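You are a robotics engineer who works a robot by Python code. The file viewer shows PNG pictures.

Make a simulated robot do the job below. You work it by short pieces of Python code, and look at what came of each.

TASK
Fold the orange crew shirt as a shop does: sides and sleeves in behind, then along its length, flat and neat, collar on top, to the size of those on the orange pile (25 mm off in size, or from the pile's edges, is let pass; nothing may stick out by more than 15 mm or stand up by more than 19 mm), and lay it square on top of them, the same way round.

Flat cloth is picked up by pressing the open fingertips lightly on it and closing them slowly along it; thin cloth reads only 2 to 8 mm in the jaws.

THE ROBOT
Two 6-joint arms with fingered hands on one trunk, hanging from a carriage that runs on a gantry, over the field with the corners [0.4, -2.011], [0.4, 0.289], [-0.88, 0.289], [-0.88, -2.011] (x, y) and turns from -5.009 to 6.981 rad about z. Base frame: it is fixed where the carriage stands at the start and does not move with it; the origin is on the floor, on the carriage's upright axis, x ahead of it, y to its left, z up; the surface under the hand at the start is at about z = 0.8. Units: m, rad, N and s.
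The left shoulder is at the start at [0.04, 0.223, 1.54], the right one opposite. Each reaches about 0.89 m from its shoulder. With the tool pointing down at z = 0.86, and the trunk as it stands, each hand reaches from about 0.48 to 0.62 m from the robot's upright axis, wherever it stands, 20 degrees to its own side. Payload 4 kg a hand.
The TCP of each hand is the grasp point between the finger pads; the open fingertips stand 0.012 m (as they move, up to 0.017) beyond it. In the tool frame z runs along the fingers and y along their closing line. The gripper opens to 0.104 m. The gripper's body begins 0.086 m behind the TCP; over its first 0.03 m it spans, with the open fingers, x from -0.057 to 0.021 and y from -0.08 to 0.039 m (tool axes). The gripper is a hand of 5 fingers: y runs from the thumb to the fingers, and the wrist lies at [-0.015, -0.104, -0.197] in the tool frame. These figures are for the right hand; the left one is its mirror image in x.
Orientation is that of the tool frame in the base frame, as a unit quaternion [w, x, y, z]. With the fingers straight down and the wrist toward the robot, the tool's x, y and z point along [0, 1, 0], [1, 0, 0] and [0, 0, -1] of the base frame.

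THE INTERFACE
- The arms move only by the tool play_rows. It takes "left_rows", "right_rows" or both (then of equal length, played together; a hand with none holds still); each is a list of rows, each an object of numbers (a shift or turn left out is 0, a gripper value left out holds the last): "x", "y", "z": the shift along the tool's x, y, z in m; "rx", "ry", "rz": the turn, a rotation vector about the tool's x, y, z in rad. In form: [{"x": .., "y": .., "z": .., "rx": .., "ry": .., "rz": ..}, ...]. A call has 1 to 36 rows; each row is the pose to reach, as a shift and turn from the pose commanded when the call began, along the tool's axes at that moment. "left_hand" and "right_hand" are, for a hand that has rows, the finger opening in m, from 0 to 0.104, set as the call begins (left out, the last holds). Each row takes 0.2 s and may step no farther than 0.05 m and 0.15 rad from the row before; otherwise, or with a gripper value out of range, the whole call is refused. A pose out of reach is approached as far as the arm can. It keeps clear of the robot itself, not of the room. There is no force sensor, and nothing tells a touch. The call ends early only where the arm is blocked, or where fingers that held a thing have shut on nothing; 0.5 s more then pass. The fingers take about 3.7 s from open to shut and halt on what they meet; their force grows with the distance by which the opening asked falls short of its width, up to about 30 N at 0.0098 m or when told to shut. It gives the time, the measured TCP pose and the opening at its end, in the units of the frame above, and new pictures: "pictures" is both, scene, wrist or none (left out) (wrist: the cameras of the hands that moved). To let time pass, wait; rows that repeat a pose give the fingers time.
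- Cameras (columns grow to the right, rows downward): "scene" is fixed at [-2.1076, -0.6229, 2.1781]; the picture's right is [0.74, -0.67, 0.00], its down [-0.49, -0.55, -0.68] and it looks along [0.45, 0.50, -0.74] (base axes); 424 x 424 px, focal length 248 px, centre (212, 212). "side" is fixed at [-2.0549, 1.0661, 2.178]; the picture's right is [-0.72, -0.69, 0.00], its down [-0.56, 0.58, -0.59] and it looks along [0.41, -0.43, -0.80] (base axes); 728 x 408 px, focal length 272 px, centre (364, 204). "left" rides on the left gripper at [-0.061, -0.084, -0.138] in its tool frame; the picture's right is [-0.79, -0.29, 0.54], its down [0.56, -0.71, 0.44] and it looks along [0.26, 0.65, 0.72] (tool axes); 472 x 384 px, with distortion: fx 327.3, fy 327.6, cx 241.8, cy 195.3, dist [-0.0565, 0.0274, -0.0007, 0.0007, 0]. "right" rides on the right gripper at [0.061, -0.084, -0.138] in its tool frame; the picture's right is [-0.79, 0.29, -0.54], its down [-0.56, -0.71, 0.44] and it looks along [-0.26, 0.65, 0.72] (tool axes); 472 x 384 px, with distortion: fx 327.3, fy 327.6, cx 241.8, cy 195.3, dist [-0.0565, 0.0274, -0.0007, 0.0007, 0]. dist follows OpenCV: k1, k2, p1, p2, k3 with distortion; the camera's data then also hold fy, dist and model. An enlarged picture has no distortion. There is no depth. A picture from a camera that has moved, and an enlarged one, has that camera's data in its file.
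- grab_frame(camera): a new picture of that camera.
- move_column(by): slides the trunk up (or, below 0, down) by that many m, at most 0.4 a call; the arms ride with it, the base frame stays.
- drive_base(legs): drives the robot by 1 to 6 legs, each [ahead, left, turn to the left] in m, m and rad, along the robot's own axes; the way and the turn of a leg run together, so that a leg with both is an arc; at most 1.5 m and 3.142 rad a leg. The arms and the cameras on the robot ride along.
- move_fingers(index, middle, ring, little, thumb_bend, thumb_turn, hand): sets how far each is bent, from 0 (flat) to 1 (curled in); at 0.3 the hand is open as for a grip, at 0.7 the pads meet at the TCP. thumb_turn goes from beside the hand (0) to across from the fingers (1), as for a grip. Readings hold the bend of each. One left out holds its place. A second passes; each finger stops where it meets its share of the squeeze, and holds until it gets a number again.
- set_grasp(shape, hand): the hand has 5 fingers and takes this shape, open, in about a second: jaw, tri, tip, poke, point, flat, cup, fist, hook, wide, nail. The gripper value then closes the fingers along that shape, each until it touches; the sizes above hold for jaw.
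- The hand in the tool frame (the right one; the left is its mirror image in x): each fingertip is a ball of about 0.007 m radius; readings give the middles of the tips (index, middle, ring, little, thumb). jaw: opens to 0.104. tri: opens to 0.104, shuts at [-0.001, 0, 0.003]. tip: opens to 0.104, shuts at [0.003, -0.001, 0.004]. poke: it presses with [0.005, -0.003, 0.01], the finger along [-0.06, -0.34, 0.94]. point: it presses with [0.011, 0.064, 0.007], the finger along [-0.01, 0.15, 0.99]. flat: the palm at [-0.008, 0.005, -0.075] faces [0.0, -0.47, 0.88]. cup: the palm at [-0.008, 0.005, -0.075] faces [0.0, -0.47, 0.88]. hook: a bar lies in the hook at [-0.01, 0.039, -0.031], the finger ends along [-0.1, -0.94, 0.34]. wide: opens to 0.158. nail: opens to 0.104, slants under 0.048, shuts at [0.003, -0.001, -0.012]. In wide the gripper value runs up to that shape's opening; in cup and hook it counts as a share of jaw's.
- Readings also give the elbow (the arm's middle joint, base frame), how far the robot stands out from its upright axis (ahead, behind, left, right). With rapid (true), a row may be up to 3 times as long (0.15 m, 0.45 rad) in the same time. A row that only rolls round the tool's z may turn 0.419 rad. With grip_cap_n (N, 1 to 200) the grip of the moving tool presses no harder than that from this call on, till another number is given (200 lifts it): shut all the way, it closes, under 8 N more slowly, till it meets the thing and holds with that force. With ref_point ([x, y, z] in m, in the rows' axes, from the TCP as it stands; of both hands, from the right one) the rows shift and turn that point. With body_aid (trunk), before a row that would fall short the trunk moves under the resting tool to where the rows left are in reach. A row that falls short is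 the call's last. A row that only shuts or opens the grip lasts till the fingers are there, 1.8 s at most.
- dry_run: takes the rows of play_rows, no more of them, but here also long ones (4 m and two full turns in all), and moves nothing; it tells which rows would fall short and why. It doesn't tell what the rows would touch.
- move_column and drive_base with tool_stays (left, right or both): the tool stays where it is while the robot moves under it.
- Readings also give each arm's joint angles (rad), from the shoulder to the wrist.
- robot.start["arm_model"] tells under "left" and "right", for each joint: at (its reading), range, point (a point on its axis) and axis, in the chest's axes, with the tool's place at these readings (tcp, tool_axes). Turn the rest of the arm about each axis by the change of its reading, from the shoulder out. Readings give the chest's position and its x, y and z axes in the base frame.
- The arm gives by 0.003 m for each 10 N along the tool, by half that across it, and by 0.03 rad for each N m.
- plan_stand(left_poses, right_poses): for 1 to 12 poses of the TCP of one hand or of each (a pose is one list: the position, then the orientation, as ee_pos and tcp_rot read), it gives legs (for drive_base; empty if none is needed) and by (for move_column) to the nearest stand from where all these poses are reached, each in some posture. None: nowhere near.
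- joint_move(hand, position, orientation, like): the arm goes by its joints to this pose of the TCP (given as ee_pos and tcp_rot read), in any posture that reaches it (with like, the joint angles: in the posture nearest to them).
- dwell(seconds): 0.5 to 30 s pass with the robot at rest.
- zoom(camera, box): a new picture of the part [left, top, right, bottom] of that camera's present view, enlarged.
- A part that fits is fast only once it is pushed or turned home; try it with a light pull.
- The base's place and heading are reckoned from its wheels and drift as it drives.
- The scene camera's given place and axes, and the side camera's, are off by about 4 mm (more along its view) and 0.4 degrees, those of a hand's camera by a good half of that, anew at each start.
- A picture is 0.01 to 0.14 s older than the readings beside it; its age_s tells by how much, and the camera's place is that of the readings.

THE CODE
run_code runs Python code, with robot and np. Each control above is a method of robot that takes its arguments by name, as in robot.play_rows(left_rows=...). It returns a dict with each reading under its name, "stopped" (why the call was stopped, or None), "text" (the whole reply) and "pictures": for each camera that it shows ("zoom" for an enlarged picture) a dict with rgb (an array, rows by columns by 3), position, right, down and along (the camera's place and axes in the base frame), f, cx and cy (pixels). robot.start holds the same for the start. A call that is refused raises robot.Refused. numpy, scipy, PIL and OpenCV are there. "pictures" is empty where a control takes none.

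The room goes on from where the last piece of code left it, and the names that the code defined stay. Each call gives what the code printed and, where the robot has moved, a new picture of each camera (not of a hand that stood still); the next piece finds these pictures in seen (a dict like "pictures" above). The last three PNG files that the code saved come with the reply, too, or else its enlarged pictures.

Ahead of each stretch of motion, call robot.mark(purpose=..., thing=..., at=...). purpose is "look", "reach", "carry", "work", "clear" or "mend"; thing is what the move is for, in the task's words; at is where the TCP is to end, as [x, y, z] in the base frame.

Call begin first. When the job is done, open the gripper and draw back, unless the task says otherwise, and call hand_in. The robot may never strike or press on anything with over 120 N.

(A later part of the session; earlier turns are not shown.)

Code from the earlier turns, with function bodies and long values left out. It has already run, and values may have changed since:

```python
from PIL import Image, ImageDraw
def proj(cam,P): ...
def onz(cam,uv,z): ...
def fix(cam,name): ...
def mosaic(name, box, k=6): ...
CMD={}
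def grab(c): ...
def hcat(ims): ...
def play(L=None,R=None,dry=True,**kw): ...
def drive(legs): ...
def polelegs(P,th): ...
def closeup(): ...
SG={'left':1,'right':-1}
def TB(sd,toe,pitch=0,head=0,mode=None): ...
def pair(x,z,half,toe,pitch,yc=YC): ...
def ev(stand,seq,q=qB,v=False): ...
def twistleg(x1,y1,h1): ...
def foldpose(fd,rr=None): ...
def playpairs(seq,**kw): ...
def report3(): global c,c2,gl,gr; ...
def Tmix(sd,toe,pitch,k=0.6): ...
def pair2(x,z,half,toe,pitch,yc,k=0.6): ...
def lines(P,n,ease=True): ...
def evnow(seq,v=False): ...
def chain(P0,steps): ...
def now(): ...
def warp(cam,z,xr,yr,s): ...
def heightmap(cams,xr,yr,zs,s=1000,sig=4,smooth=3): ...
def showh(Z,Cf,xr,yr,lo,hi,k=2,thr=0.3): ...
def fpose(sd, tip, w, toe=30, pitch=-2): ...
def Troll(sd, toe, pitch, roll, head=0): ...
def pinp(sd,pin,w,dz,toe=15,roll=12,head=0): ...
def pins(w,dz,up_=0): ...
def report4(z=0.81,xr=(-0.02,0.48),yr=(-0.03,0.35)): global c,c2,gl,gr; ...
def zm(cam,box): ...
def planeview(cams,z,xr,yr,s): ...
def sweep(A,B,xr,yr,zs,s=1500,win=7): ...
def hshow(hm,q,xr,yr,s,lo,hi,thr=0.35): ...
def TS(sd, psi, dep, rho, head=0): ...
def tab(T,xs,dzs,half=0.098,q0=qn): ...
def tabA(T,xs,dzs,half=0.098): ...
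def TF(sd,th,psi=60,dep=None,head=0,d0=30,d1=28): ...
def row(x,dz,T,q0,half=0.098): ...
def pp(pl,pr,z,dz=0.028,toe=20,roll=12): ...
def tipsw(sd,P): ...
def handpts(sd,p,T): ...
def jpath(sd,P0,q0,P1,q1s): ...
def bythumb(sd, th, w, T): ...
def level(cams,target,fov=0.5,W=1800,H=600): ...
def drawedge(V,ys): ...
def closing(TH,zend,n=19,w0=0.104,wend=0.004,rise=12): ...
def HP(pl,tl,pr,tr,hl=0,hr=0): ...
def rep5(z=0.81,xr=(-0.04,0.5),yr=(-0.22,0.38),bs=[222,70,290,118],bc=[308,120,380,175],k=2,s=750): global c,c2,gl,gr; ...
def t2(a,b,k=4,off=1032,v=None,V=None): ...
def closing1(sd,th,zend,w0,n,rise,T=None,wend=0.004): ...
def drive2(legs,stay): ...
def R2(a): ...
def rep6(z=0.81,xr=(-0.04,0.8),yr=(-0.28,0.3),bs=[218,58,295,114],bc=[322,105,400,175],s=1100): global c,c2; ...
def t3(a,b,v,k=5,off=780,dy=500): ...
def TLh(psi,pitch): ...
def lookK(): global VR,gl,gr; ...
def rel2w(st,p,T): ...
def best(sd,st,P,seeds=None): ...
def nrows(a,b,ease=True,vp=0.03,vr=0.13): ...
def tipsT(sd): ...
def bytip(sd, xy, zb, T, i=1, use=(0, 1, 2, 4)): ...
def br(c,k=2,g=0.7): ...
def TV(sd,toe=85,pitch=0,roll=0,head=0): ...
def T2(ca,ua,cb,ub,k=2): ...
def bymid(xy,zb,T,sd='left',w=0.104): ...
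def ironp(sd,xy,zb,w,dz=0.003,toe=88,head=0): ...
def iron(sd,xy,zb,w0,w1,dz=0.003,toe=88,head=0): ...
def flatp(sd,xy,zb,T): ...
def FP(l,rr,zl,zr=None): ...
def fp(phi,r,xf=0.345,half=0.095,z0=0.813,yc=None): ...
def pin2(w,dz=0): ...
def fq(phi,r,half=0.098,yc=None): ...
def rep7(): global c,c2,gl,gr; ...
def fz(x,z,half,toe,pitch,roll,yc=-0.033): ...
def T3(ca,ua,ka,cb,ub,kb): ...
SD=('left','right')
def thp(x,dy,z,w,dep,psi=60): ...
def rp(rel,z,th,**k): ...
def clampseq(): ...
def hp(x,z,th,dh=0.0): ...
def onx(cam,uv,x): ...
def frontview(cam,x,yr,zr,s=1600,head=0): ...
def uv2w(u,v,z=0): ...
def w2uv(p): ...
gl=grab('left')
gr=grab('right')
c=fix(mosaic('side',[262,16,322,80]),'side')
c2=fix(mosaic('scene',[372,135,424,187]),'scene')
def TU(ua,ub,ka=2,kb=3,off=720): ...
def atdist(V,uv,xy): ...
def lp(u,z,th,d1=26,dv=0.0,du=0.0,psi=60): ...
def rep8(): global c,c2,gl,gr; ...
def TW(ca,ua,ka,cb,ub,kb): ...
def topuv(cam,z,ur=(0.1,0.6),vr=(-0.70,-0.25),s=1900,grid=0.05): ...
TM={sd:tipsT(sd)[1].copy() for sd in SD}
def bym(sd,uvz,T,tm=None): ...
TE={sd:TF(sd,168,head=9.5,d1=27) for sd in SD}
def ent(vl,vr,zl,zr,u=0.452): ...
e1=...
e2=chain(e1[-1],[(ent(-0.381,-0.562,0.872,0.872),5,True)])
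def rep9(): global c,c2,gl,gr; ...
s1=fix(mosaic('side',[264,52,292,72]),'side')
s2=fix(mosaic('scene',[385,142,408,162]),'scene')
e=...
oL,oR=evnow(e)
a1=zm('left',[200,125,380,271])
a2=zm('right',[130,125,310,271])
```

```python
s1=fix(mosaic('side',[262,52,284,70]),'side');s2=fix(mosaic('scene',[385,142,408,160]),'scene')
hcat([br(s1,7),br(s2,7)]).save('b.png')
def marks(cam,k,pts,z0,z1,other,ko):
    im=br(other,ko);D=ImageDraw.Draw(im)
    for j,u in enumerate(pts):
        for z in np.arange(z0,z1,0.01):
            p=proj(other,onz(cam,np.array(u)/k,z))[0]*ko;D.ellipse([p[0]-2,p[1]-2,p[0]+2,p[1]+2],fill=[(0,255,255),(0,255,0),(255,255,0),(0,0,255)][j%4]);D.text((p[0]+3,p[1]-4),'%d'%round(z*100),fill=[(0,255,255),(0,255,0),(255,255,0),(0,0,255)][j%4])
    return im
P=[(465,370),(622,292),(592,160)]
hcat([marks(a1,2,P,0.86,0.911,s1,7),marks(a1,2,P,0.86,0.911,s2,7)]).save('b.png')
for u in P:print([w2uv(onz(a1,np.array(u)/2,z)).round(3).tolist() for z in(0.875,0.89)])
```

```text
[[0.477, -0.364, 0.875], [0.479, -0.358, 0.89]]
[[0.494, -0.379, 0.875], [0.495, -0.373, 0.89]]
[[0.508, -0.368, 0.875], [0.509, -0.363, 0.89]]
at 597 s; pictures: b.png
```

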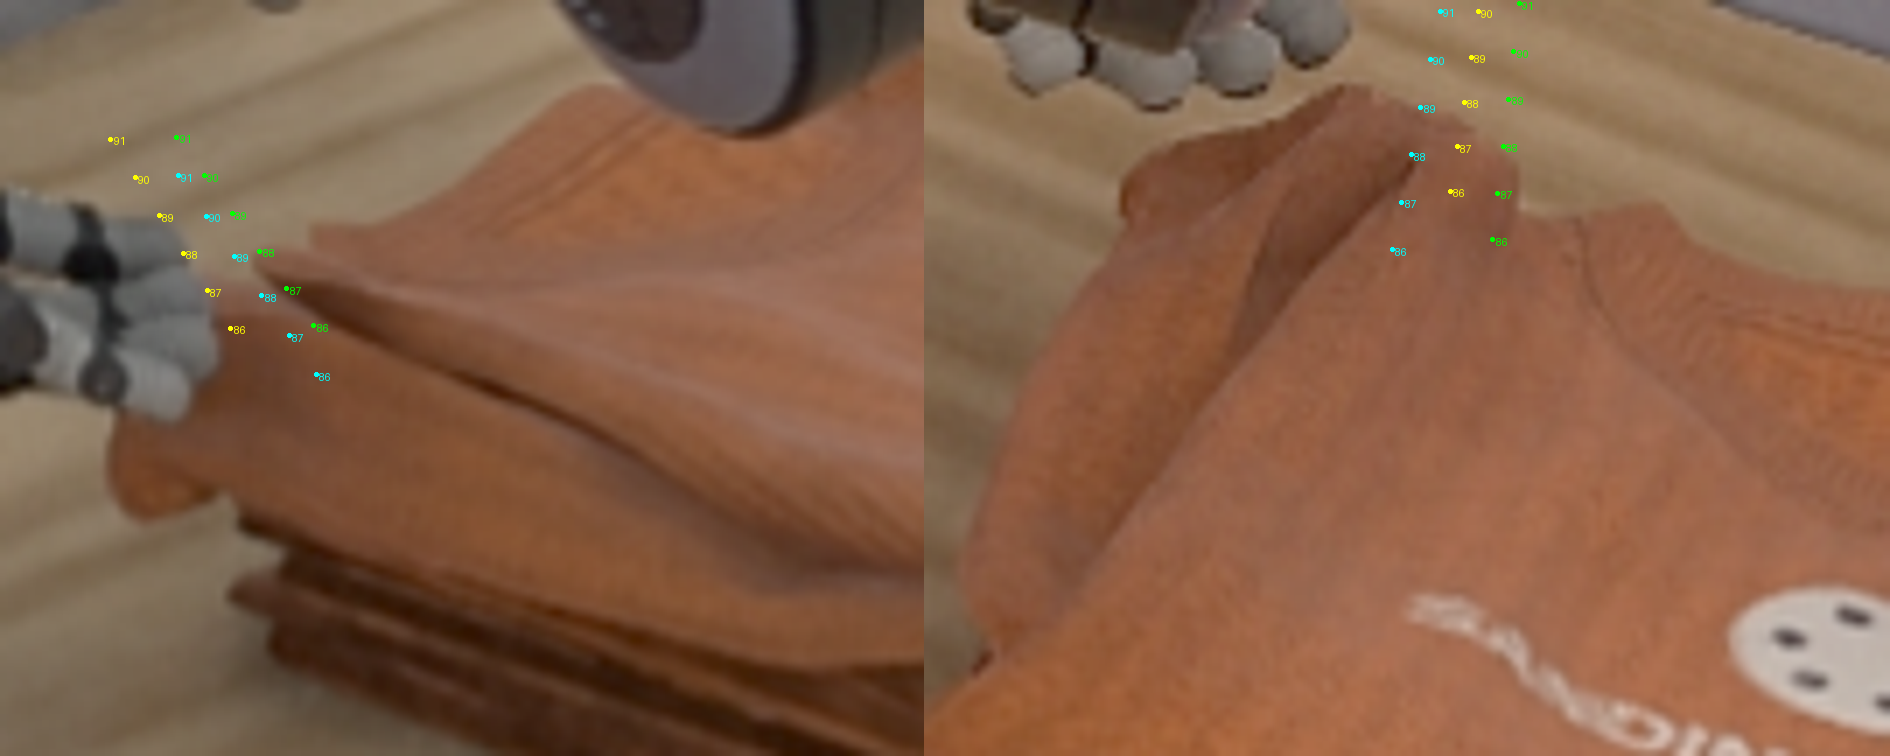

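```python
def tmw(sd,w):return np.array([0.010*SG[sd],0.0068+w/2,0.0043])
N=14;L=[];R=[]
for i in range(1,N+1):
    w=max(0.0,0.06-0.028*max(0,0.2*i-0.05))
    R.append(bym('right',(0.455,np.interp(i,[0,6,11,14],[-0.564,-0.562,-0.562,-0.572]),np.interp(i,[0,5,11,14],[0.886,0.887,0.899,0.903])),TE['right'],tmw('right',w)))
    k=[0,4,5,8,9,14]
    L.append(bym('left',(np.interp(i,k,[0.452,0.481,0.483,0.483,0.481,0.470]),np.interp(i,k,[-0.320,-0.350,-0.352,-0.352,-0.355,-0.375]),np.interp(i,k,[0.900,0.896,0.890,0.870,0.869,0.870])),TE['left']))
oL,oR=evnow(list(zip(L,R)));assert min(o[2] for o in oL+oR)>0.04 and max(o[0] for o in oL+oR)<0.001 and min(o[1] for o in oL+oR)>0.02
r=play(L=L,R=R,rh=0.0,grip_cap_n=25)
rep9()
a1=zm('left',[200,125,380,271]);a2=zm('right',[130,160,310,306])
hcat([br(a1),br(a2)]).save('c.png')
```

```text
err 0.0001 margin 0.08 sv 0.090 clear 0.103
t 600.9 stopped None chest [-0.0085, -0.4816, 1.3814] base [-0.0097, -0.4806, 0.165]
  left [ 0.5243 -0.3076  0.907 ] dev [1.7 1.6 1.7] rot [ 0.01  -0.004  0.   ] w 0.0614 bend [0.47, 0.47, 0.47, 0.47, 0.46, 1.0] tipz [0.8685 0.8659 0.8644 0.8664 0.9299]
  right [ 0.5492 -0.4835  0.9131] dev [-0.4  0.1  0.4] rot [ 0.002  0.    -0.002] w 0.0 bend [0.68, 0.7, 0.71, 0.72, 0.68, 1.0] tipz [0.9001 0.8981 0.9008 0.9034 0.9147]
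at 601 s; pictures: scene, right, left, side, a.png, b.png, c.png
```

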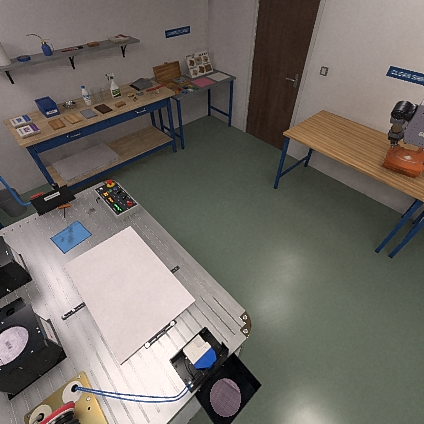

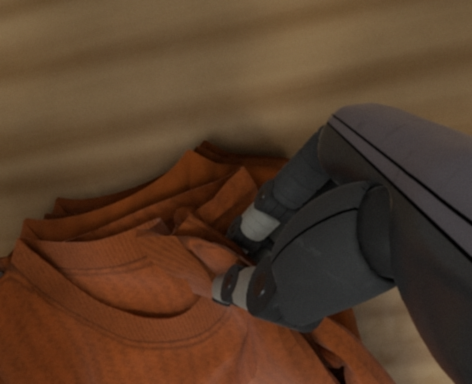

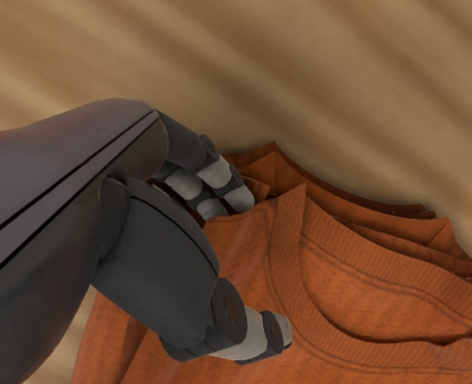

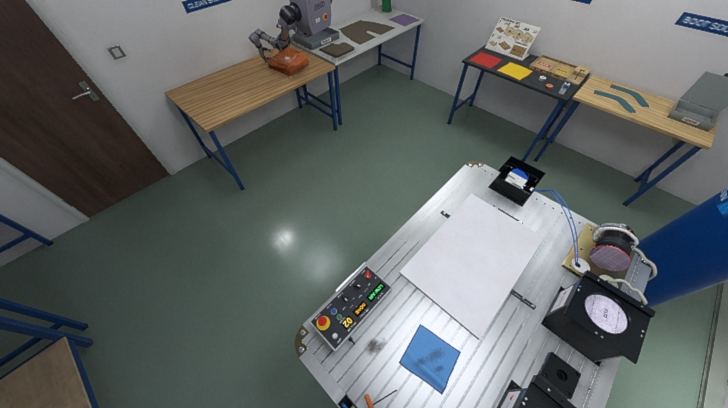

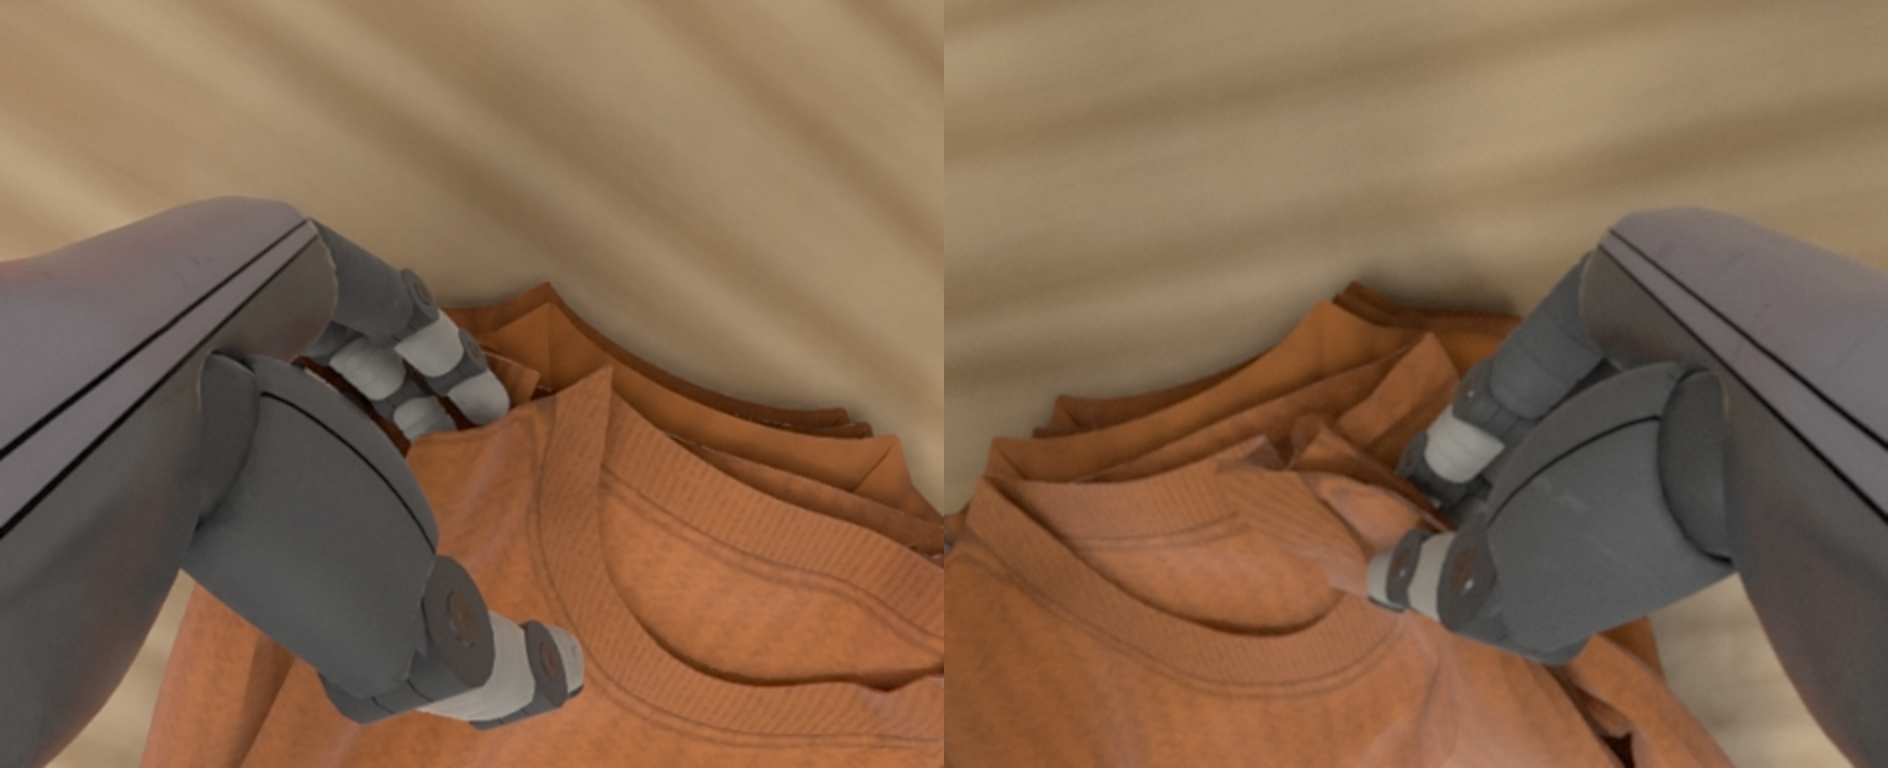

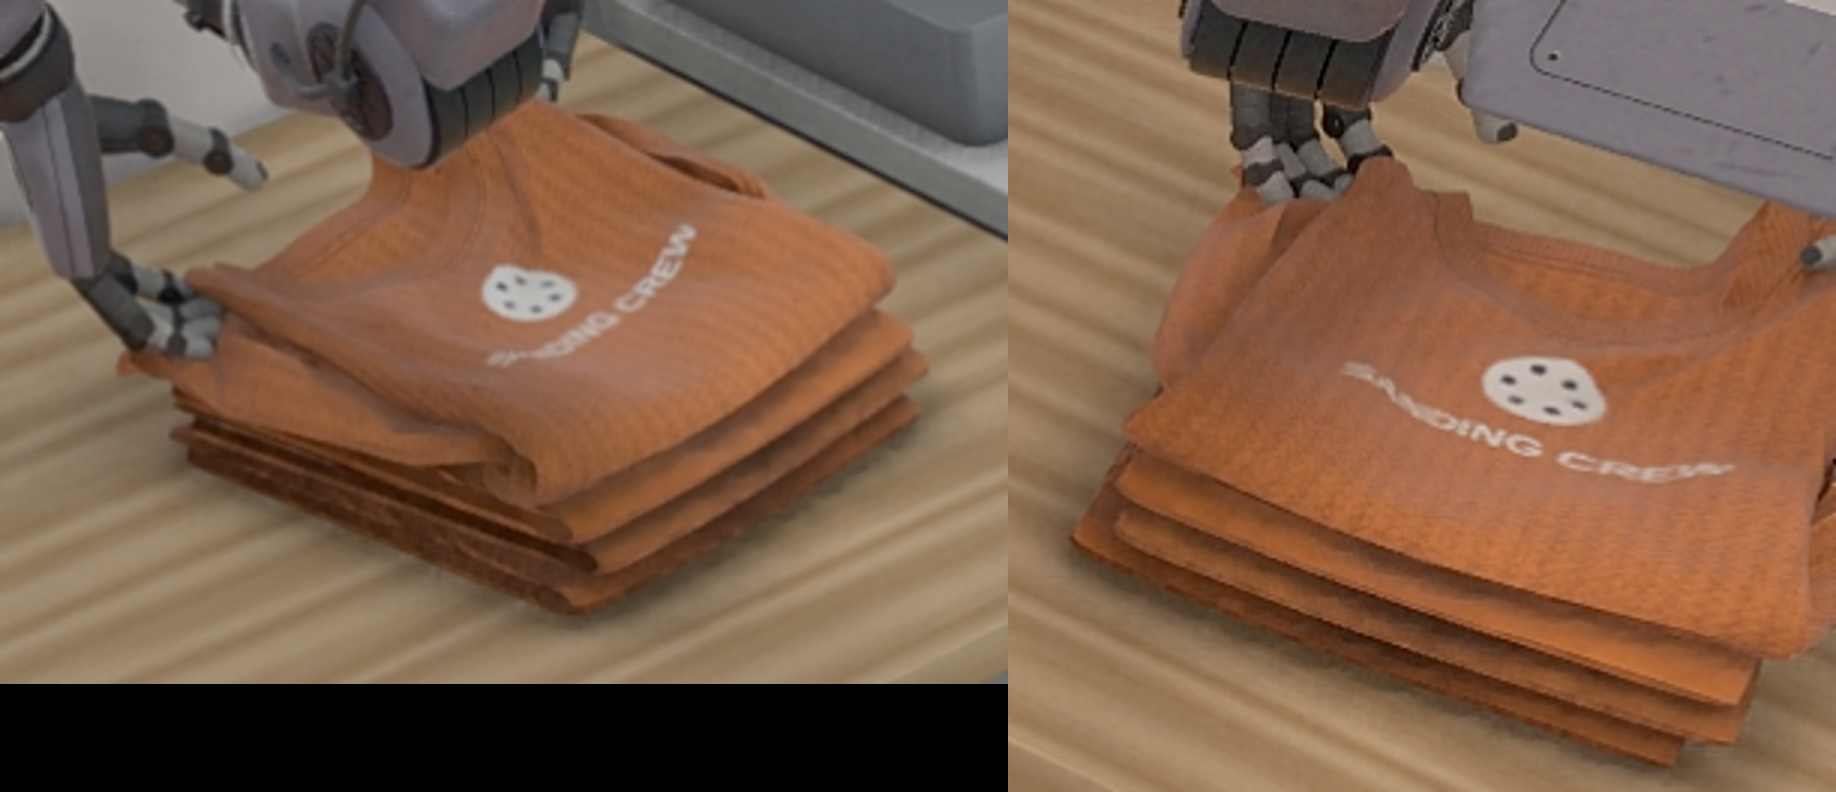

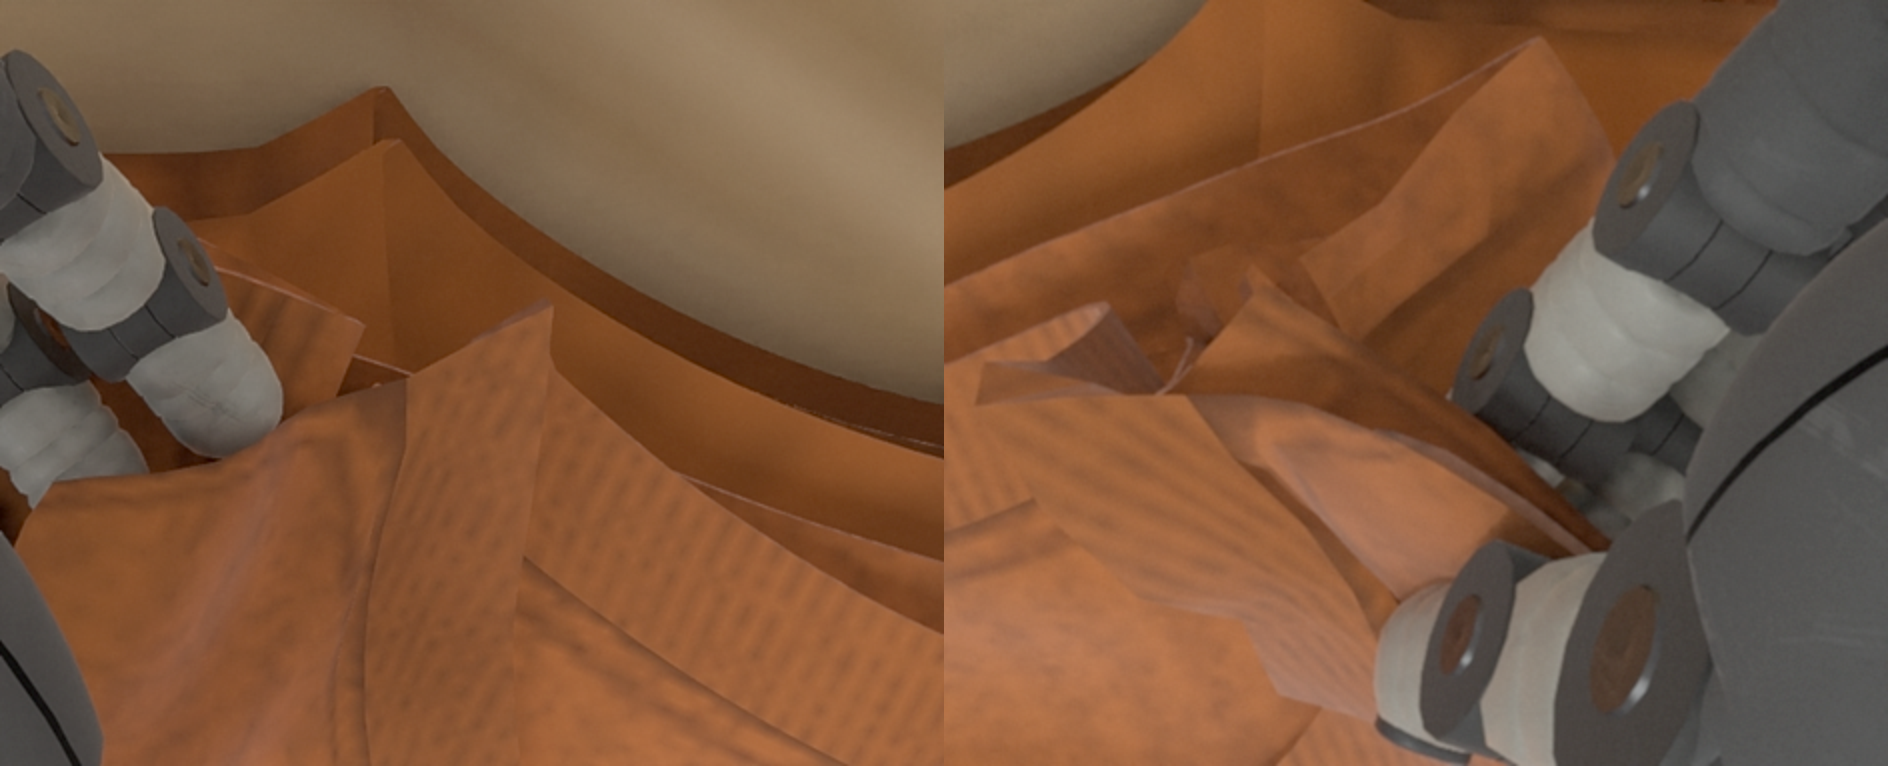

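```python
k=[0,2,4,7];L=[];R=[]
for i in range(1,8):
    L.append(bym('left',(np.interp(i,k,[0.470,0.463,0.455,0.446]),np.interp(i,k,[-0.375,-0.376,-0.377,-0.377]),np.interp(i,k,[0.870,0.877,0.884,0.889])),TE['left']))
    R.append(bym('right',(0.455,np.interp(i,[0,7],[-0.572,-0.582]),np.interp(i,[0,7],[0.903,0.925])),TE['right'],tmw('right',0)))
oL,oR=evnow(list(zip(L,R)));assert min(o[2] for o in oL+oR)>0.04 and max(o[0] for o in oL+oR)<0.001 and min(o[1] for o in oL+oR)>0.02
r=play(L=L,R=R)
rep9()
a1=zm('left',[200,125,380,271]);a2=zm('right',[130,160,310,306])
hcat([br(a1),br(a2)]).save('c.png')
```

```text
err 0.0001 margin 0.08 sv 0.104 clear 0.104
t 603.5 stopped None chest [-0.0088, -0.4819, 1.3814] base [-0.0097, -0.4806, 0.165]
  left [ 0.4993 -0.316   0.924 ] dev [ 0.1 -0.8 -0.3] rot [ 0.002  0.002 -0.001] w 0.0612 bend [0.47, 0.46, 0.47, 0.47, 0.46, 1.0] tipz [0.8853 0.8828 0.8813 0.8832 0.9471]
  right [ 0.5516 -0.4937  0.9352] dev [ 0.4 -0.2  0.5] rot [ 0.002  0.    -0.002] w 0.0 bend [0.68, 0.7, 0.71, 0.72, 0.68, 1.0] tipz [0.9222 0.9202 0.9227 0.9255 0.9368]
at 604 s; pictures: scene, right, left, side, a.png, b.png, c.png
```

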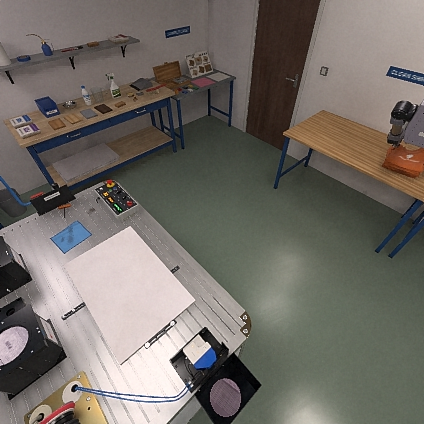

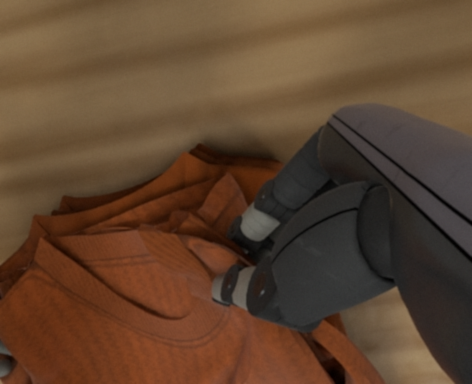

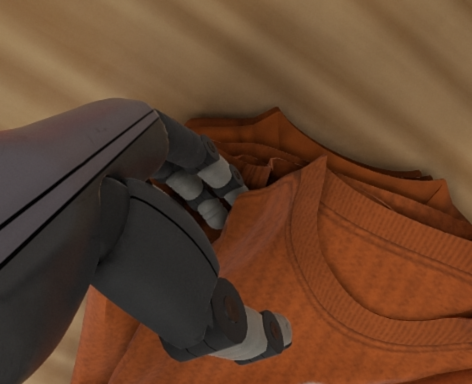

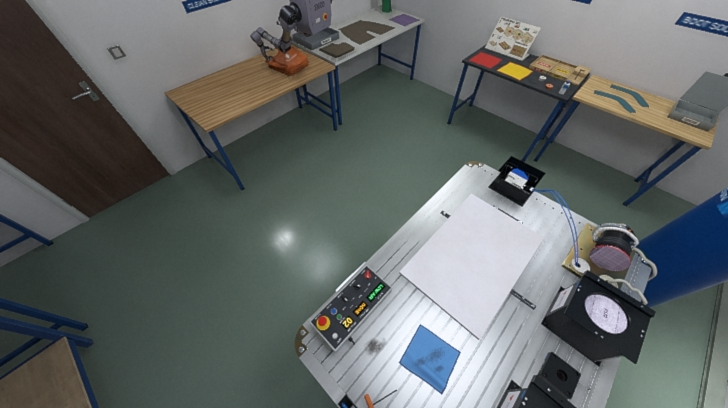

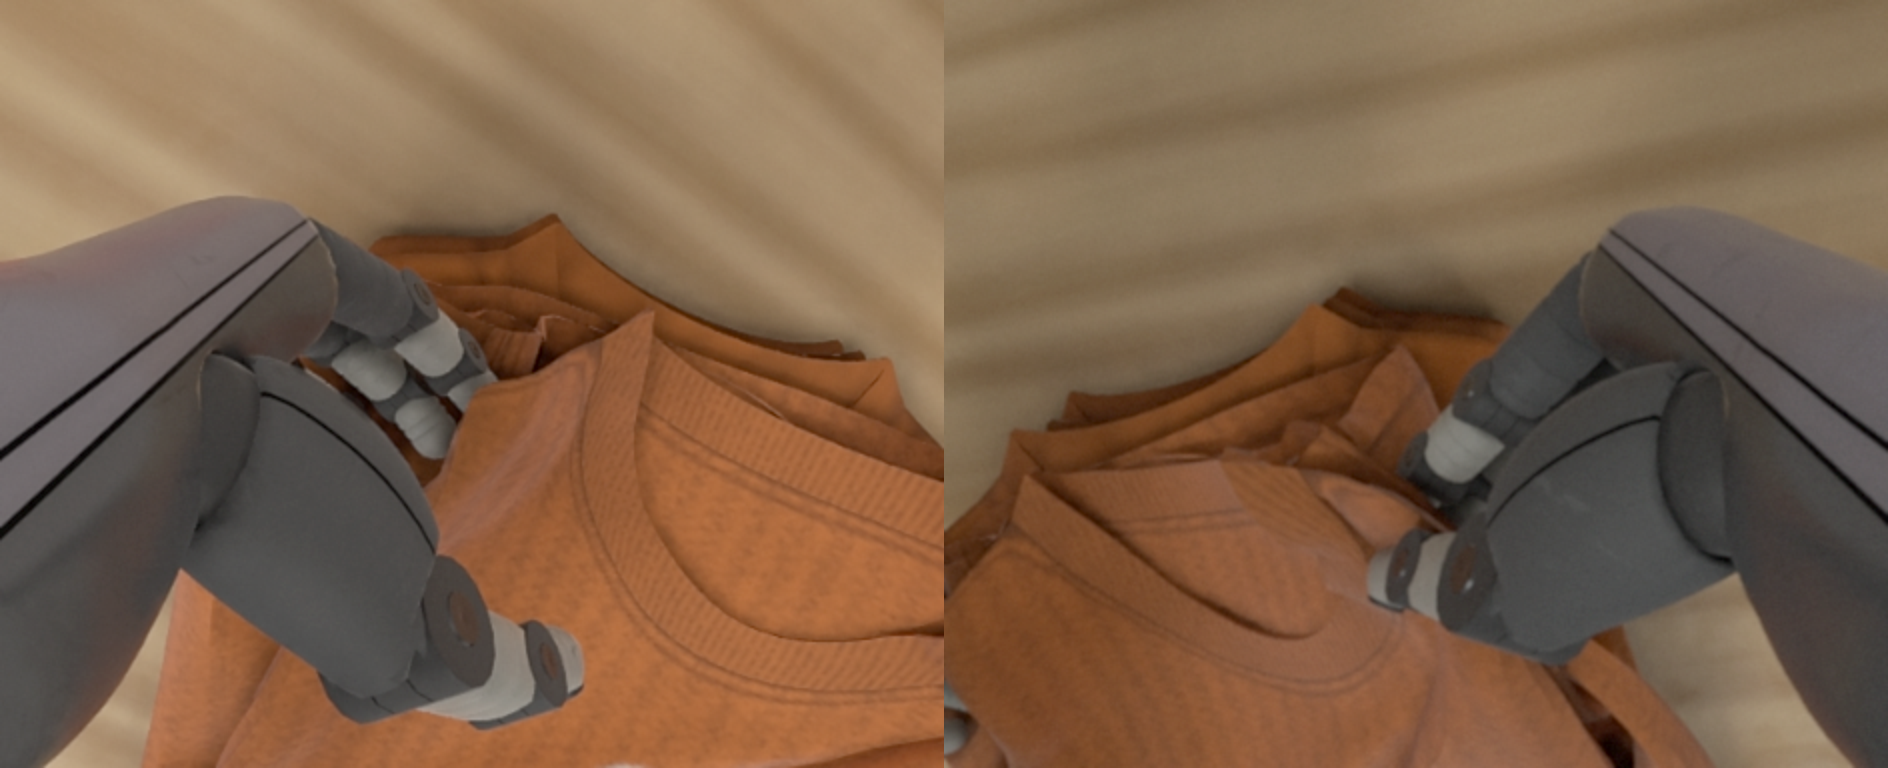

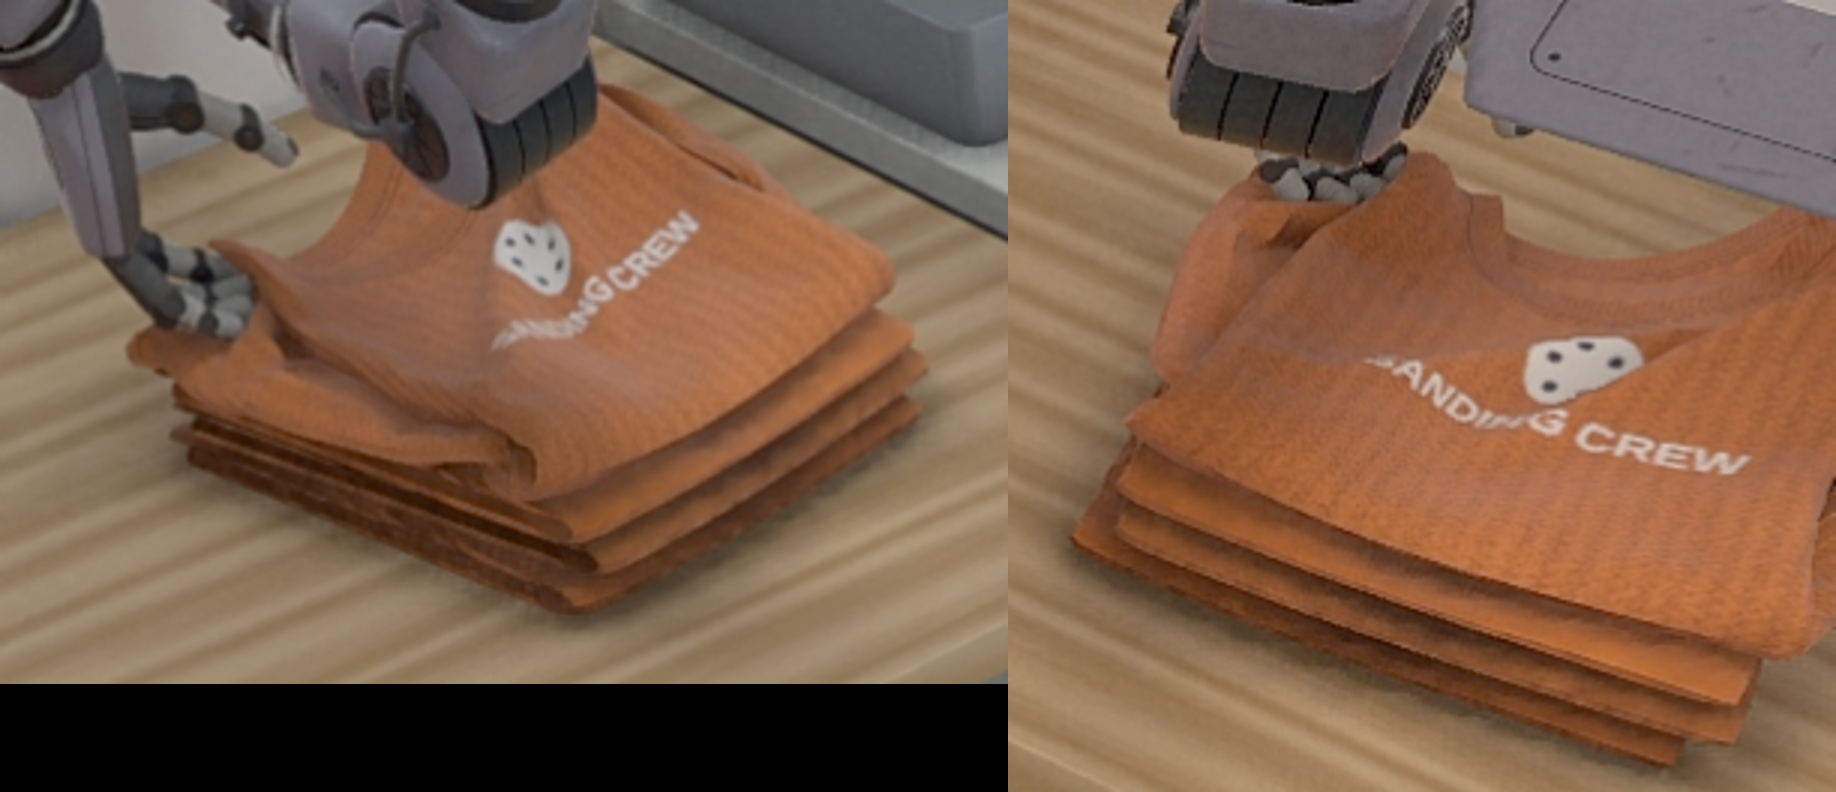

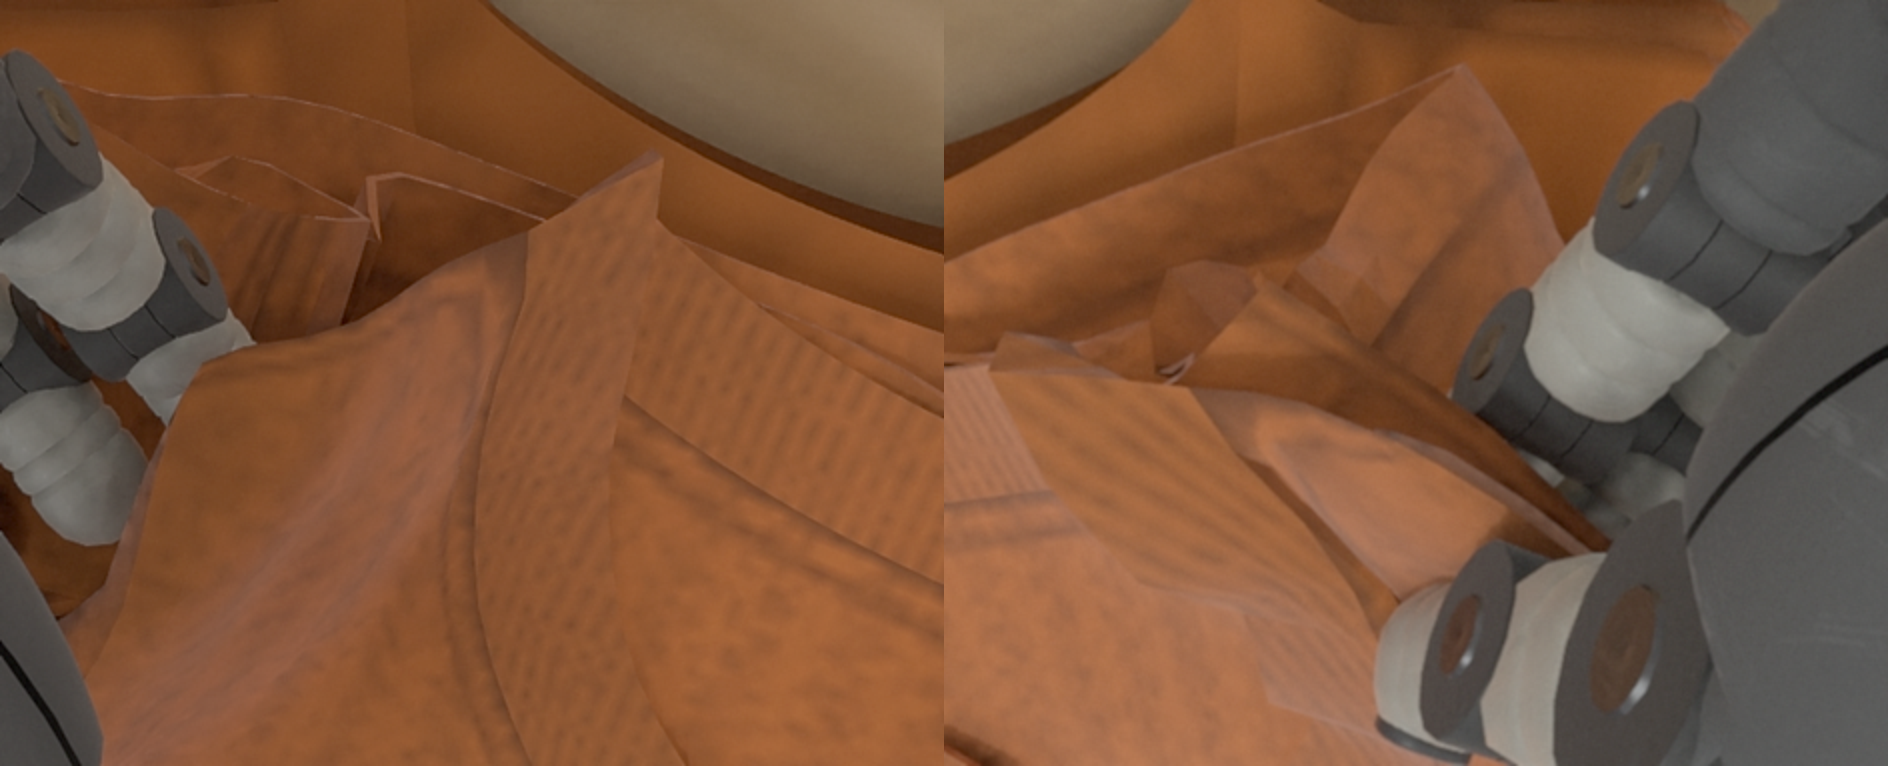

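```python
k=[0,4,8];R=[];L=[]
for i in range(1,9):
    R.append(bym('right',(np.interp(i,k,[0.455,0.458,0.461]),np.interp(i,k,[-0.582,-0.556,-0.541]),np.interp(i,k,[0.925,0.912,0.888])),TE['right'],tmw('right',0)))
    L.append(CMD['left'])
oL,oR=evnow(list(zip(L,R)));print([round(o[1],3) for o in oR])
```

```text
err 0.0000 margin 0.08 sv 0.093 clear 0.073
[np.float64(0.148), np.float64(0.137), np.float64(0.126), np.float64(0.115), np.float64(0.111), np.float64(0.107), np.float64(0.104), np.float64(0.101)]
at 604 s; pictures: none, as the robot has not moved
```

```python
robot.mark(purpose='mend',thing='orange crew shirt, right side flap',at=R[-1][0].tolist())
r=play(R=R)
rep9()
a1=zm('left',[200,125,380,271]);a2=zm('right',[130,160,310,306])
hcat([br(a1),br(a2)]).save('c.png')
```

```text
t 605.5 stopped None chest [-0.0088, -0.4819, 1.3814] base [-0.0097, -0.4806, 0.165]
  left [ 0.4993 -0.316   0.924 ] dev [ 0.1 -0.8 -0.3] rot [ 0.002  0.002 -0.001] w 0.0612 bend [0.47, 0.46, 0.47, 0.47, 0.46, 1.0] tipz [0.8853 0.8828 0.8813 0.8832 0.9471]
  right [ 0.5499 -0.4524  0.8981] dev [-0.5 -0.3  0.4] rot [ 0.002 -0.001 -0.   ] w 0.0 bend [0.68, 0.7, 0.71, 0.72, 0.68, 1.0] tipz [0.8851 0.8831 0.8856 0.8884 0.8997]
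at 605 s; pictures: scene, right, side, a.png, b.png, c.png
```

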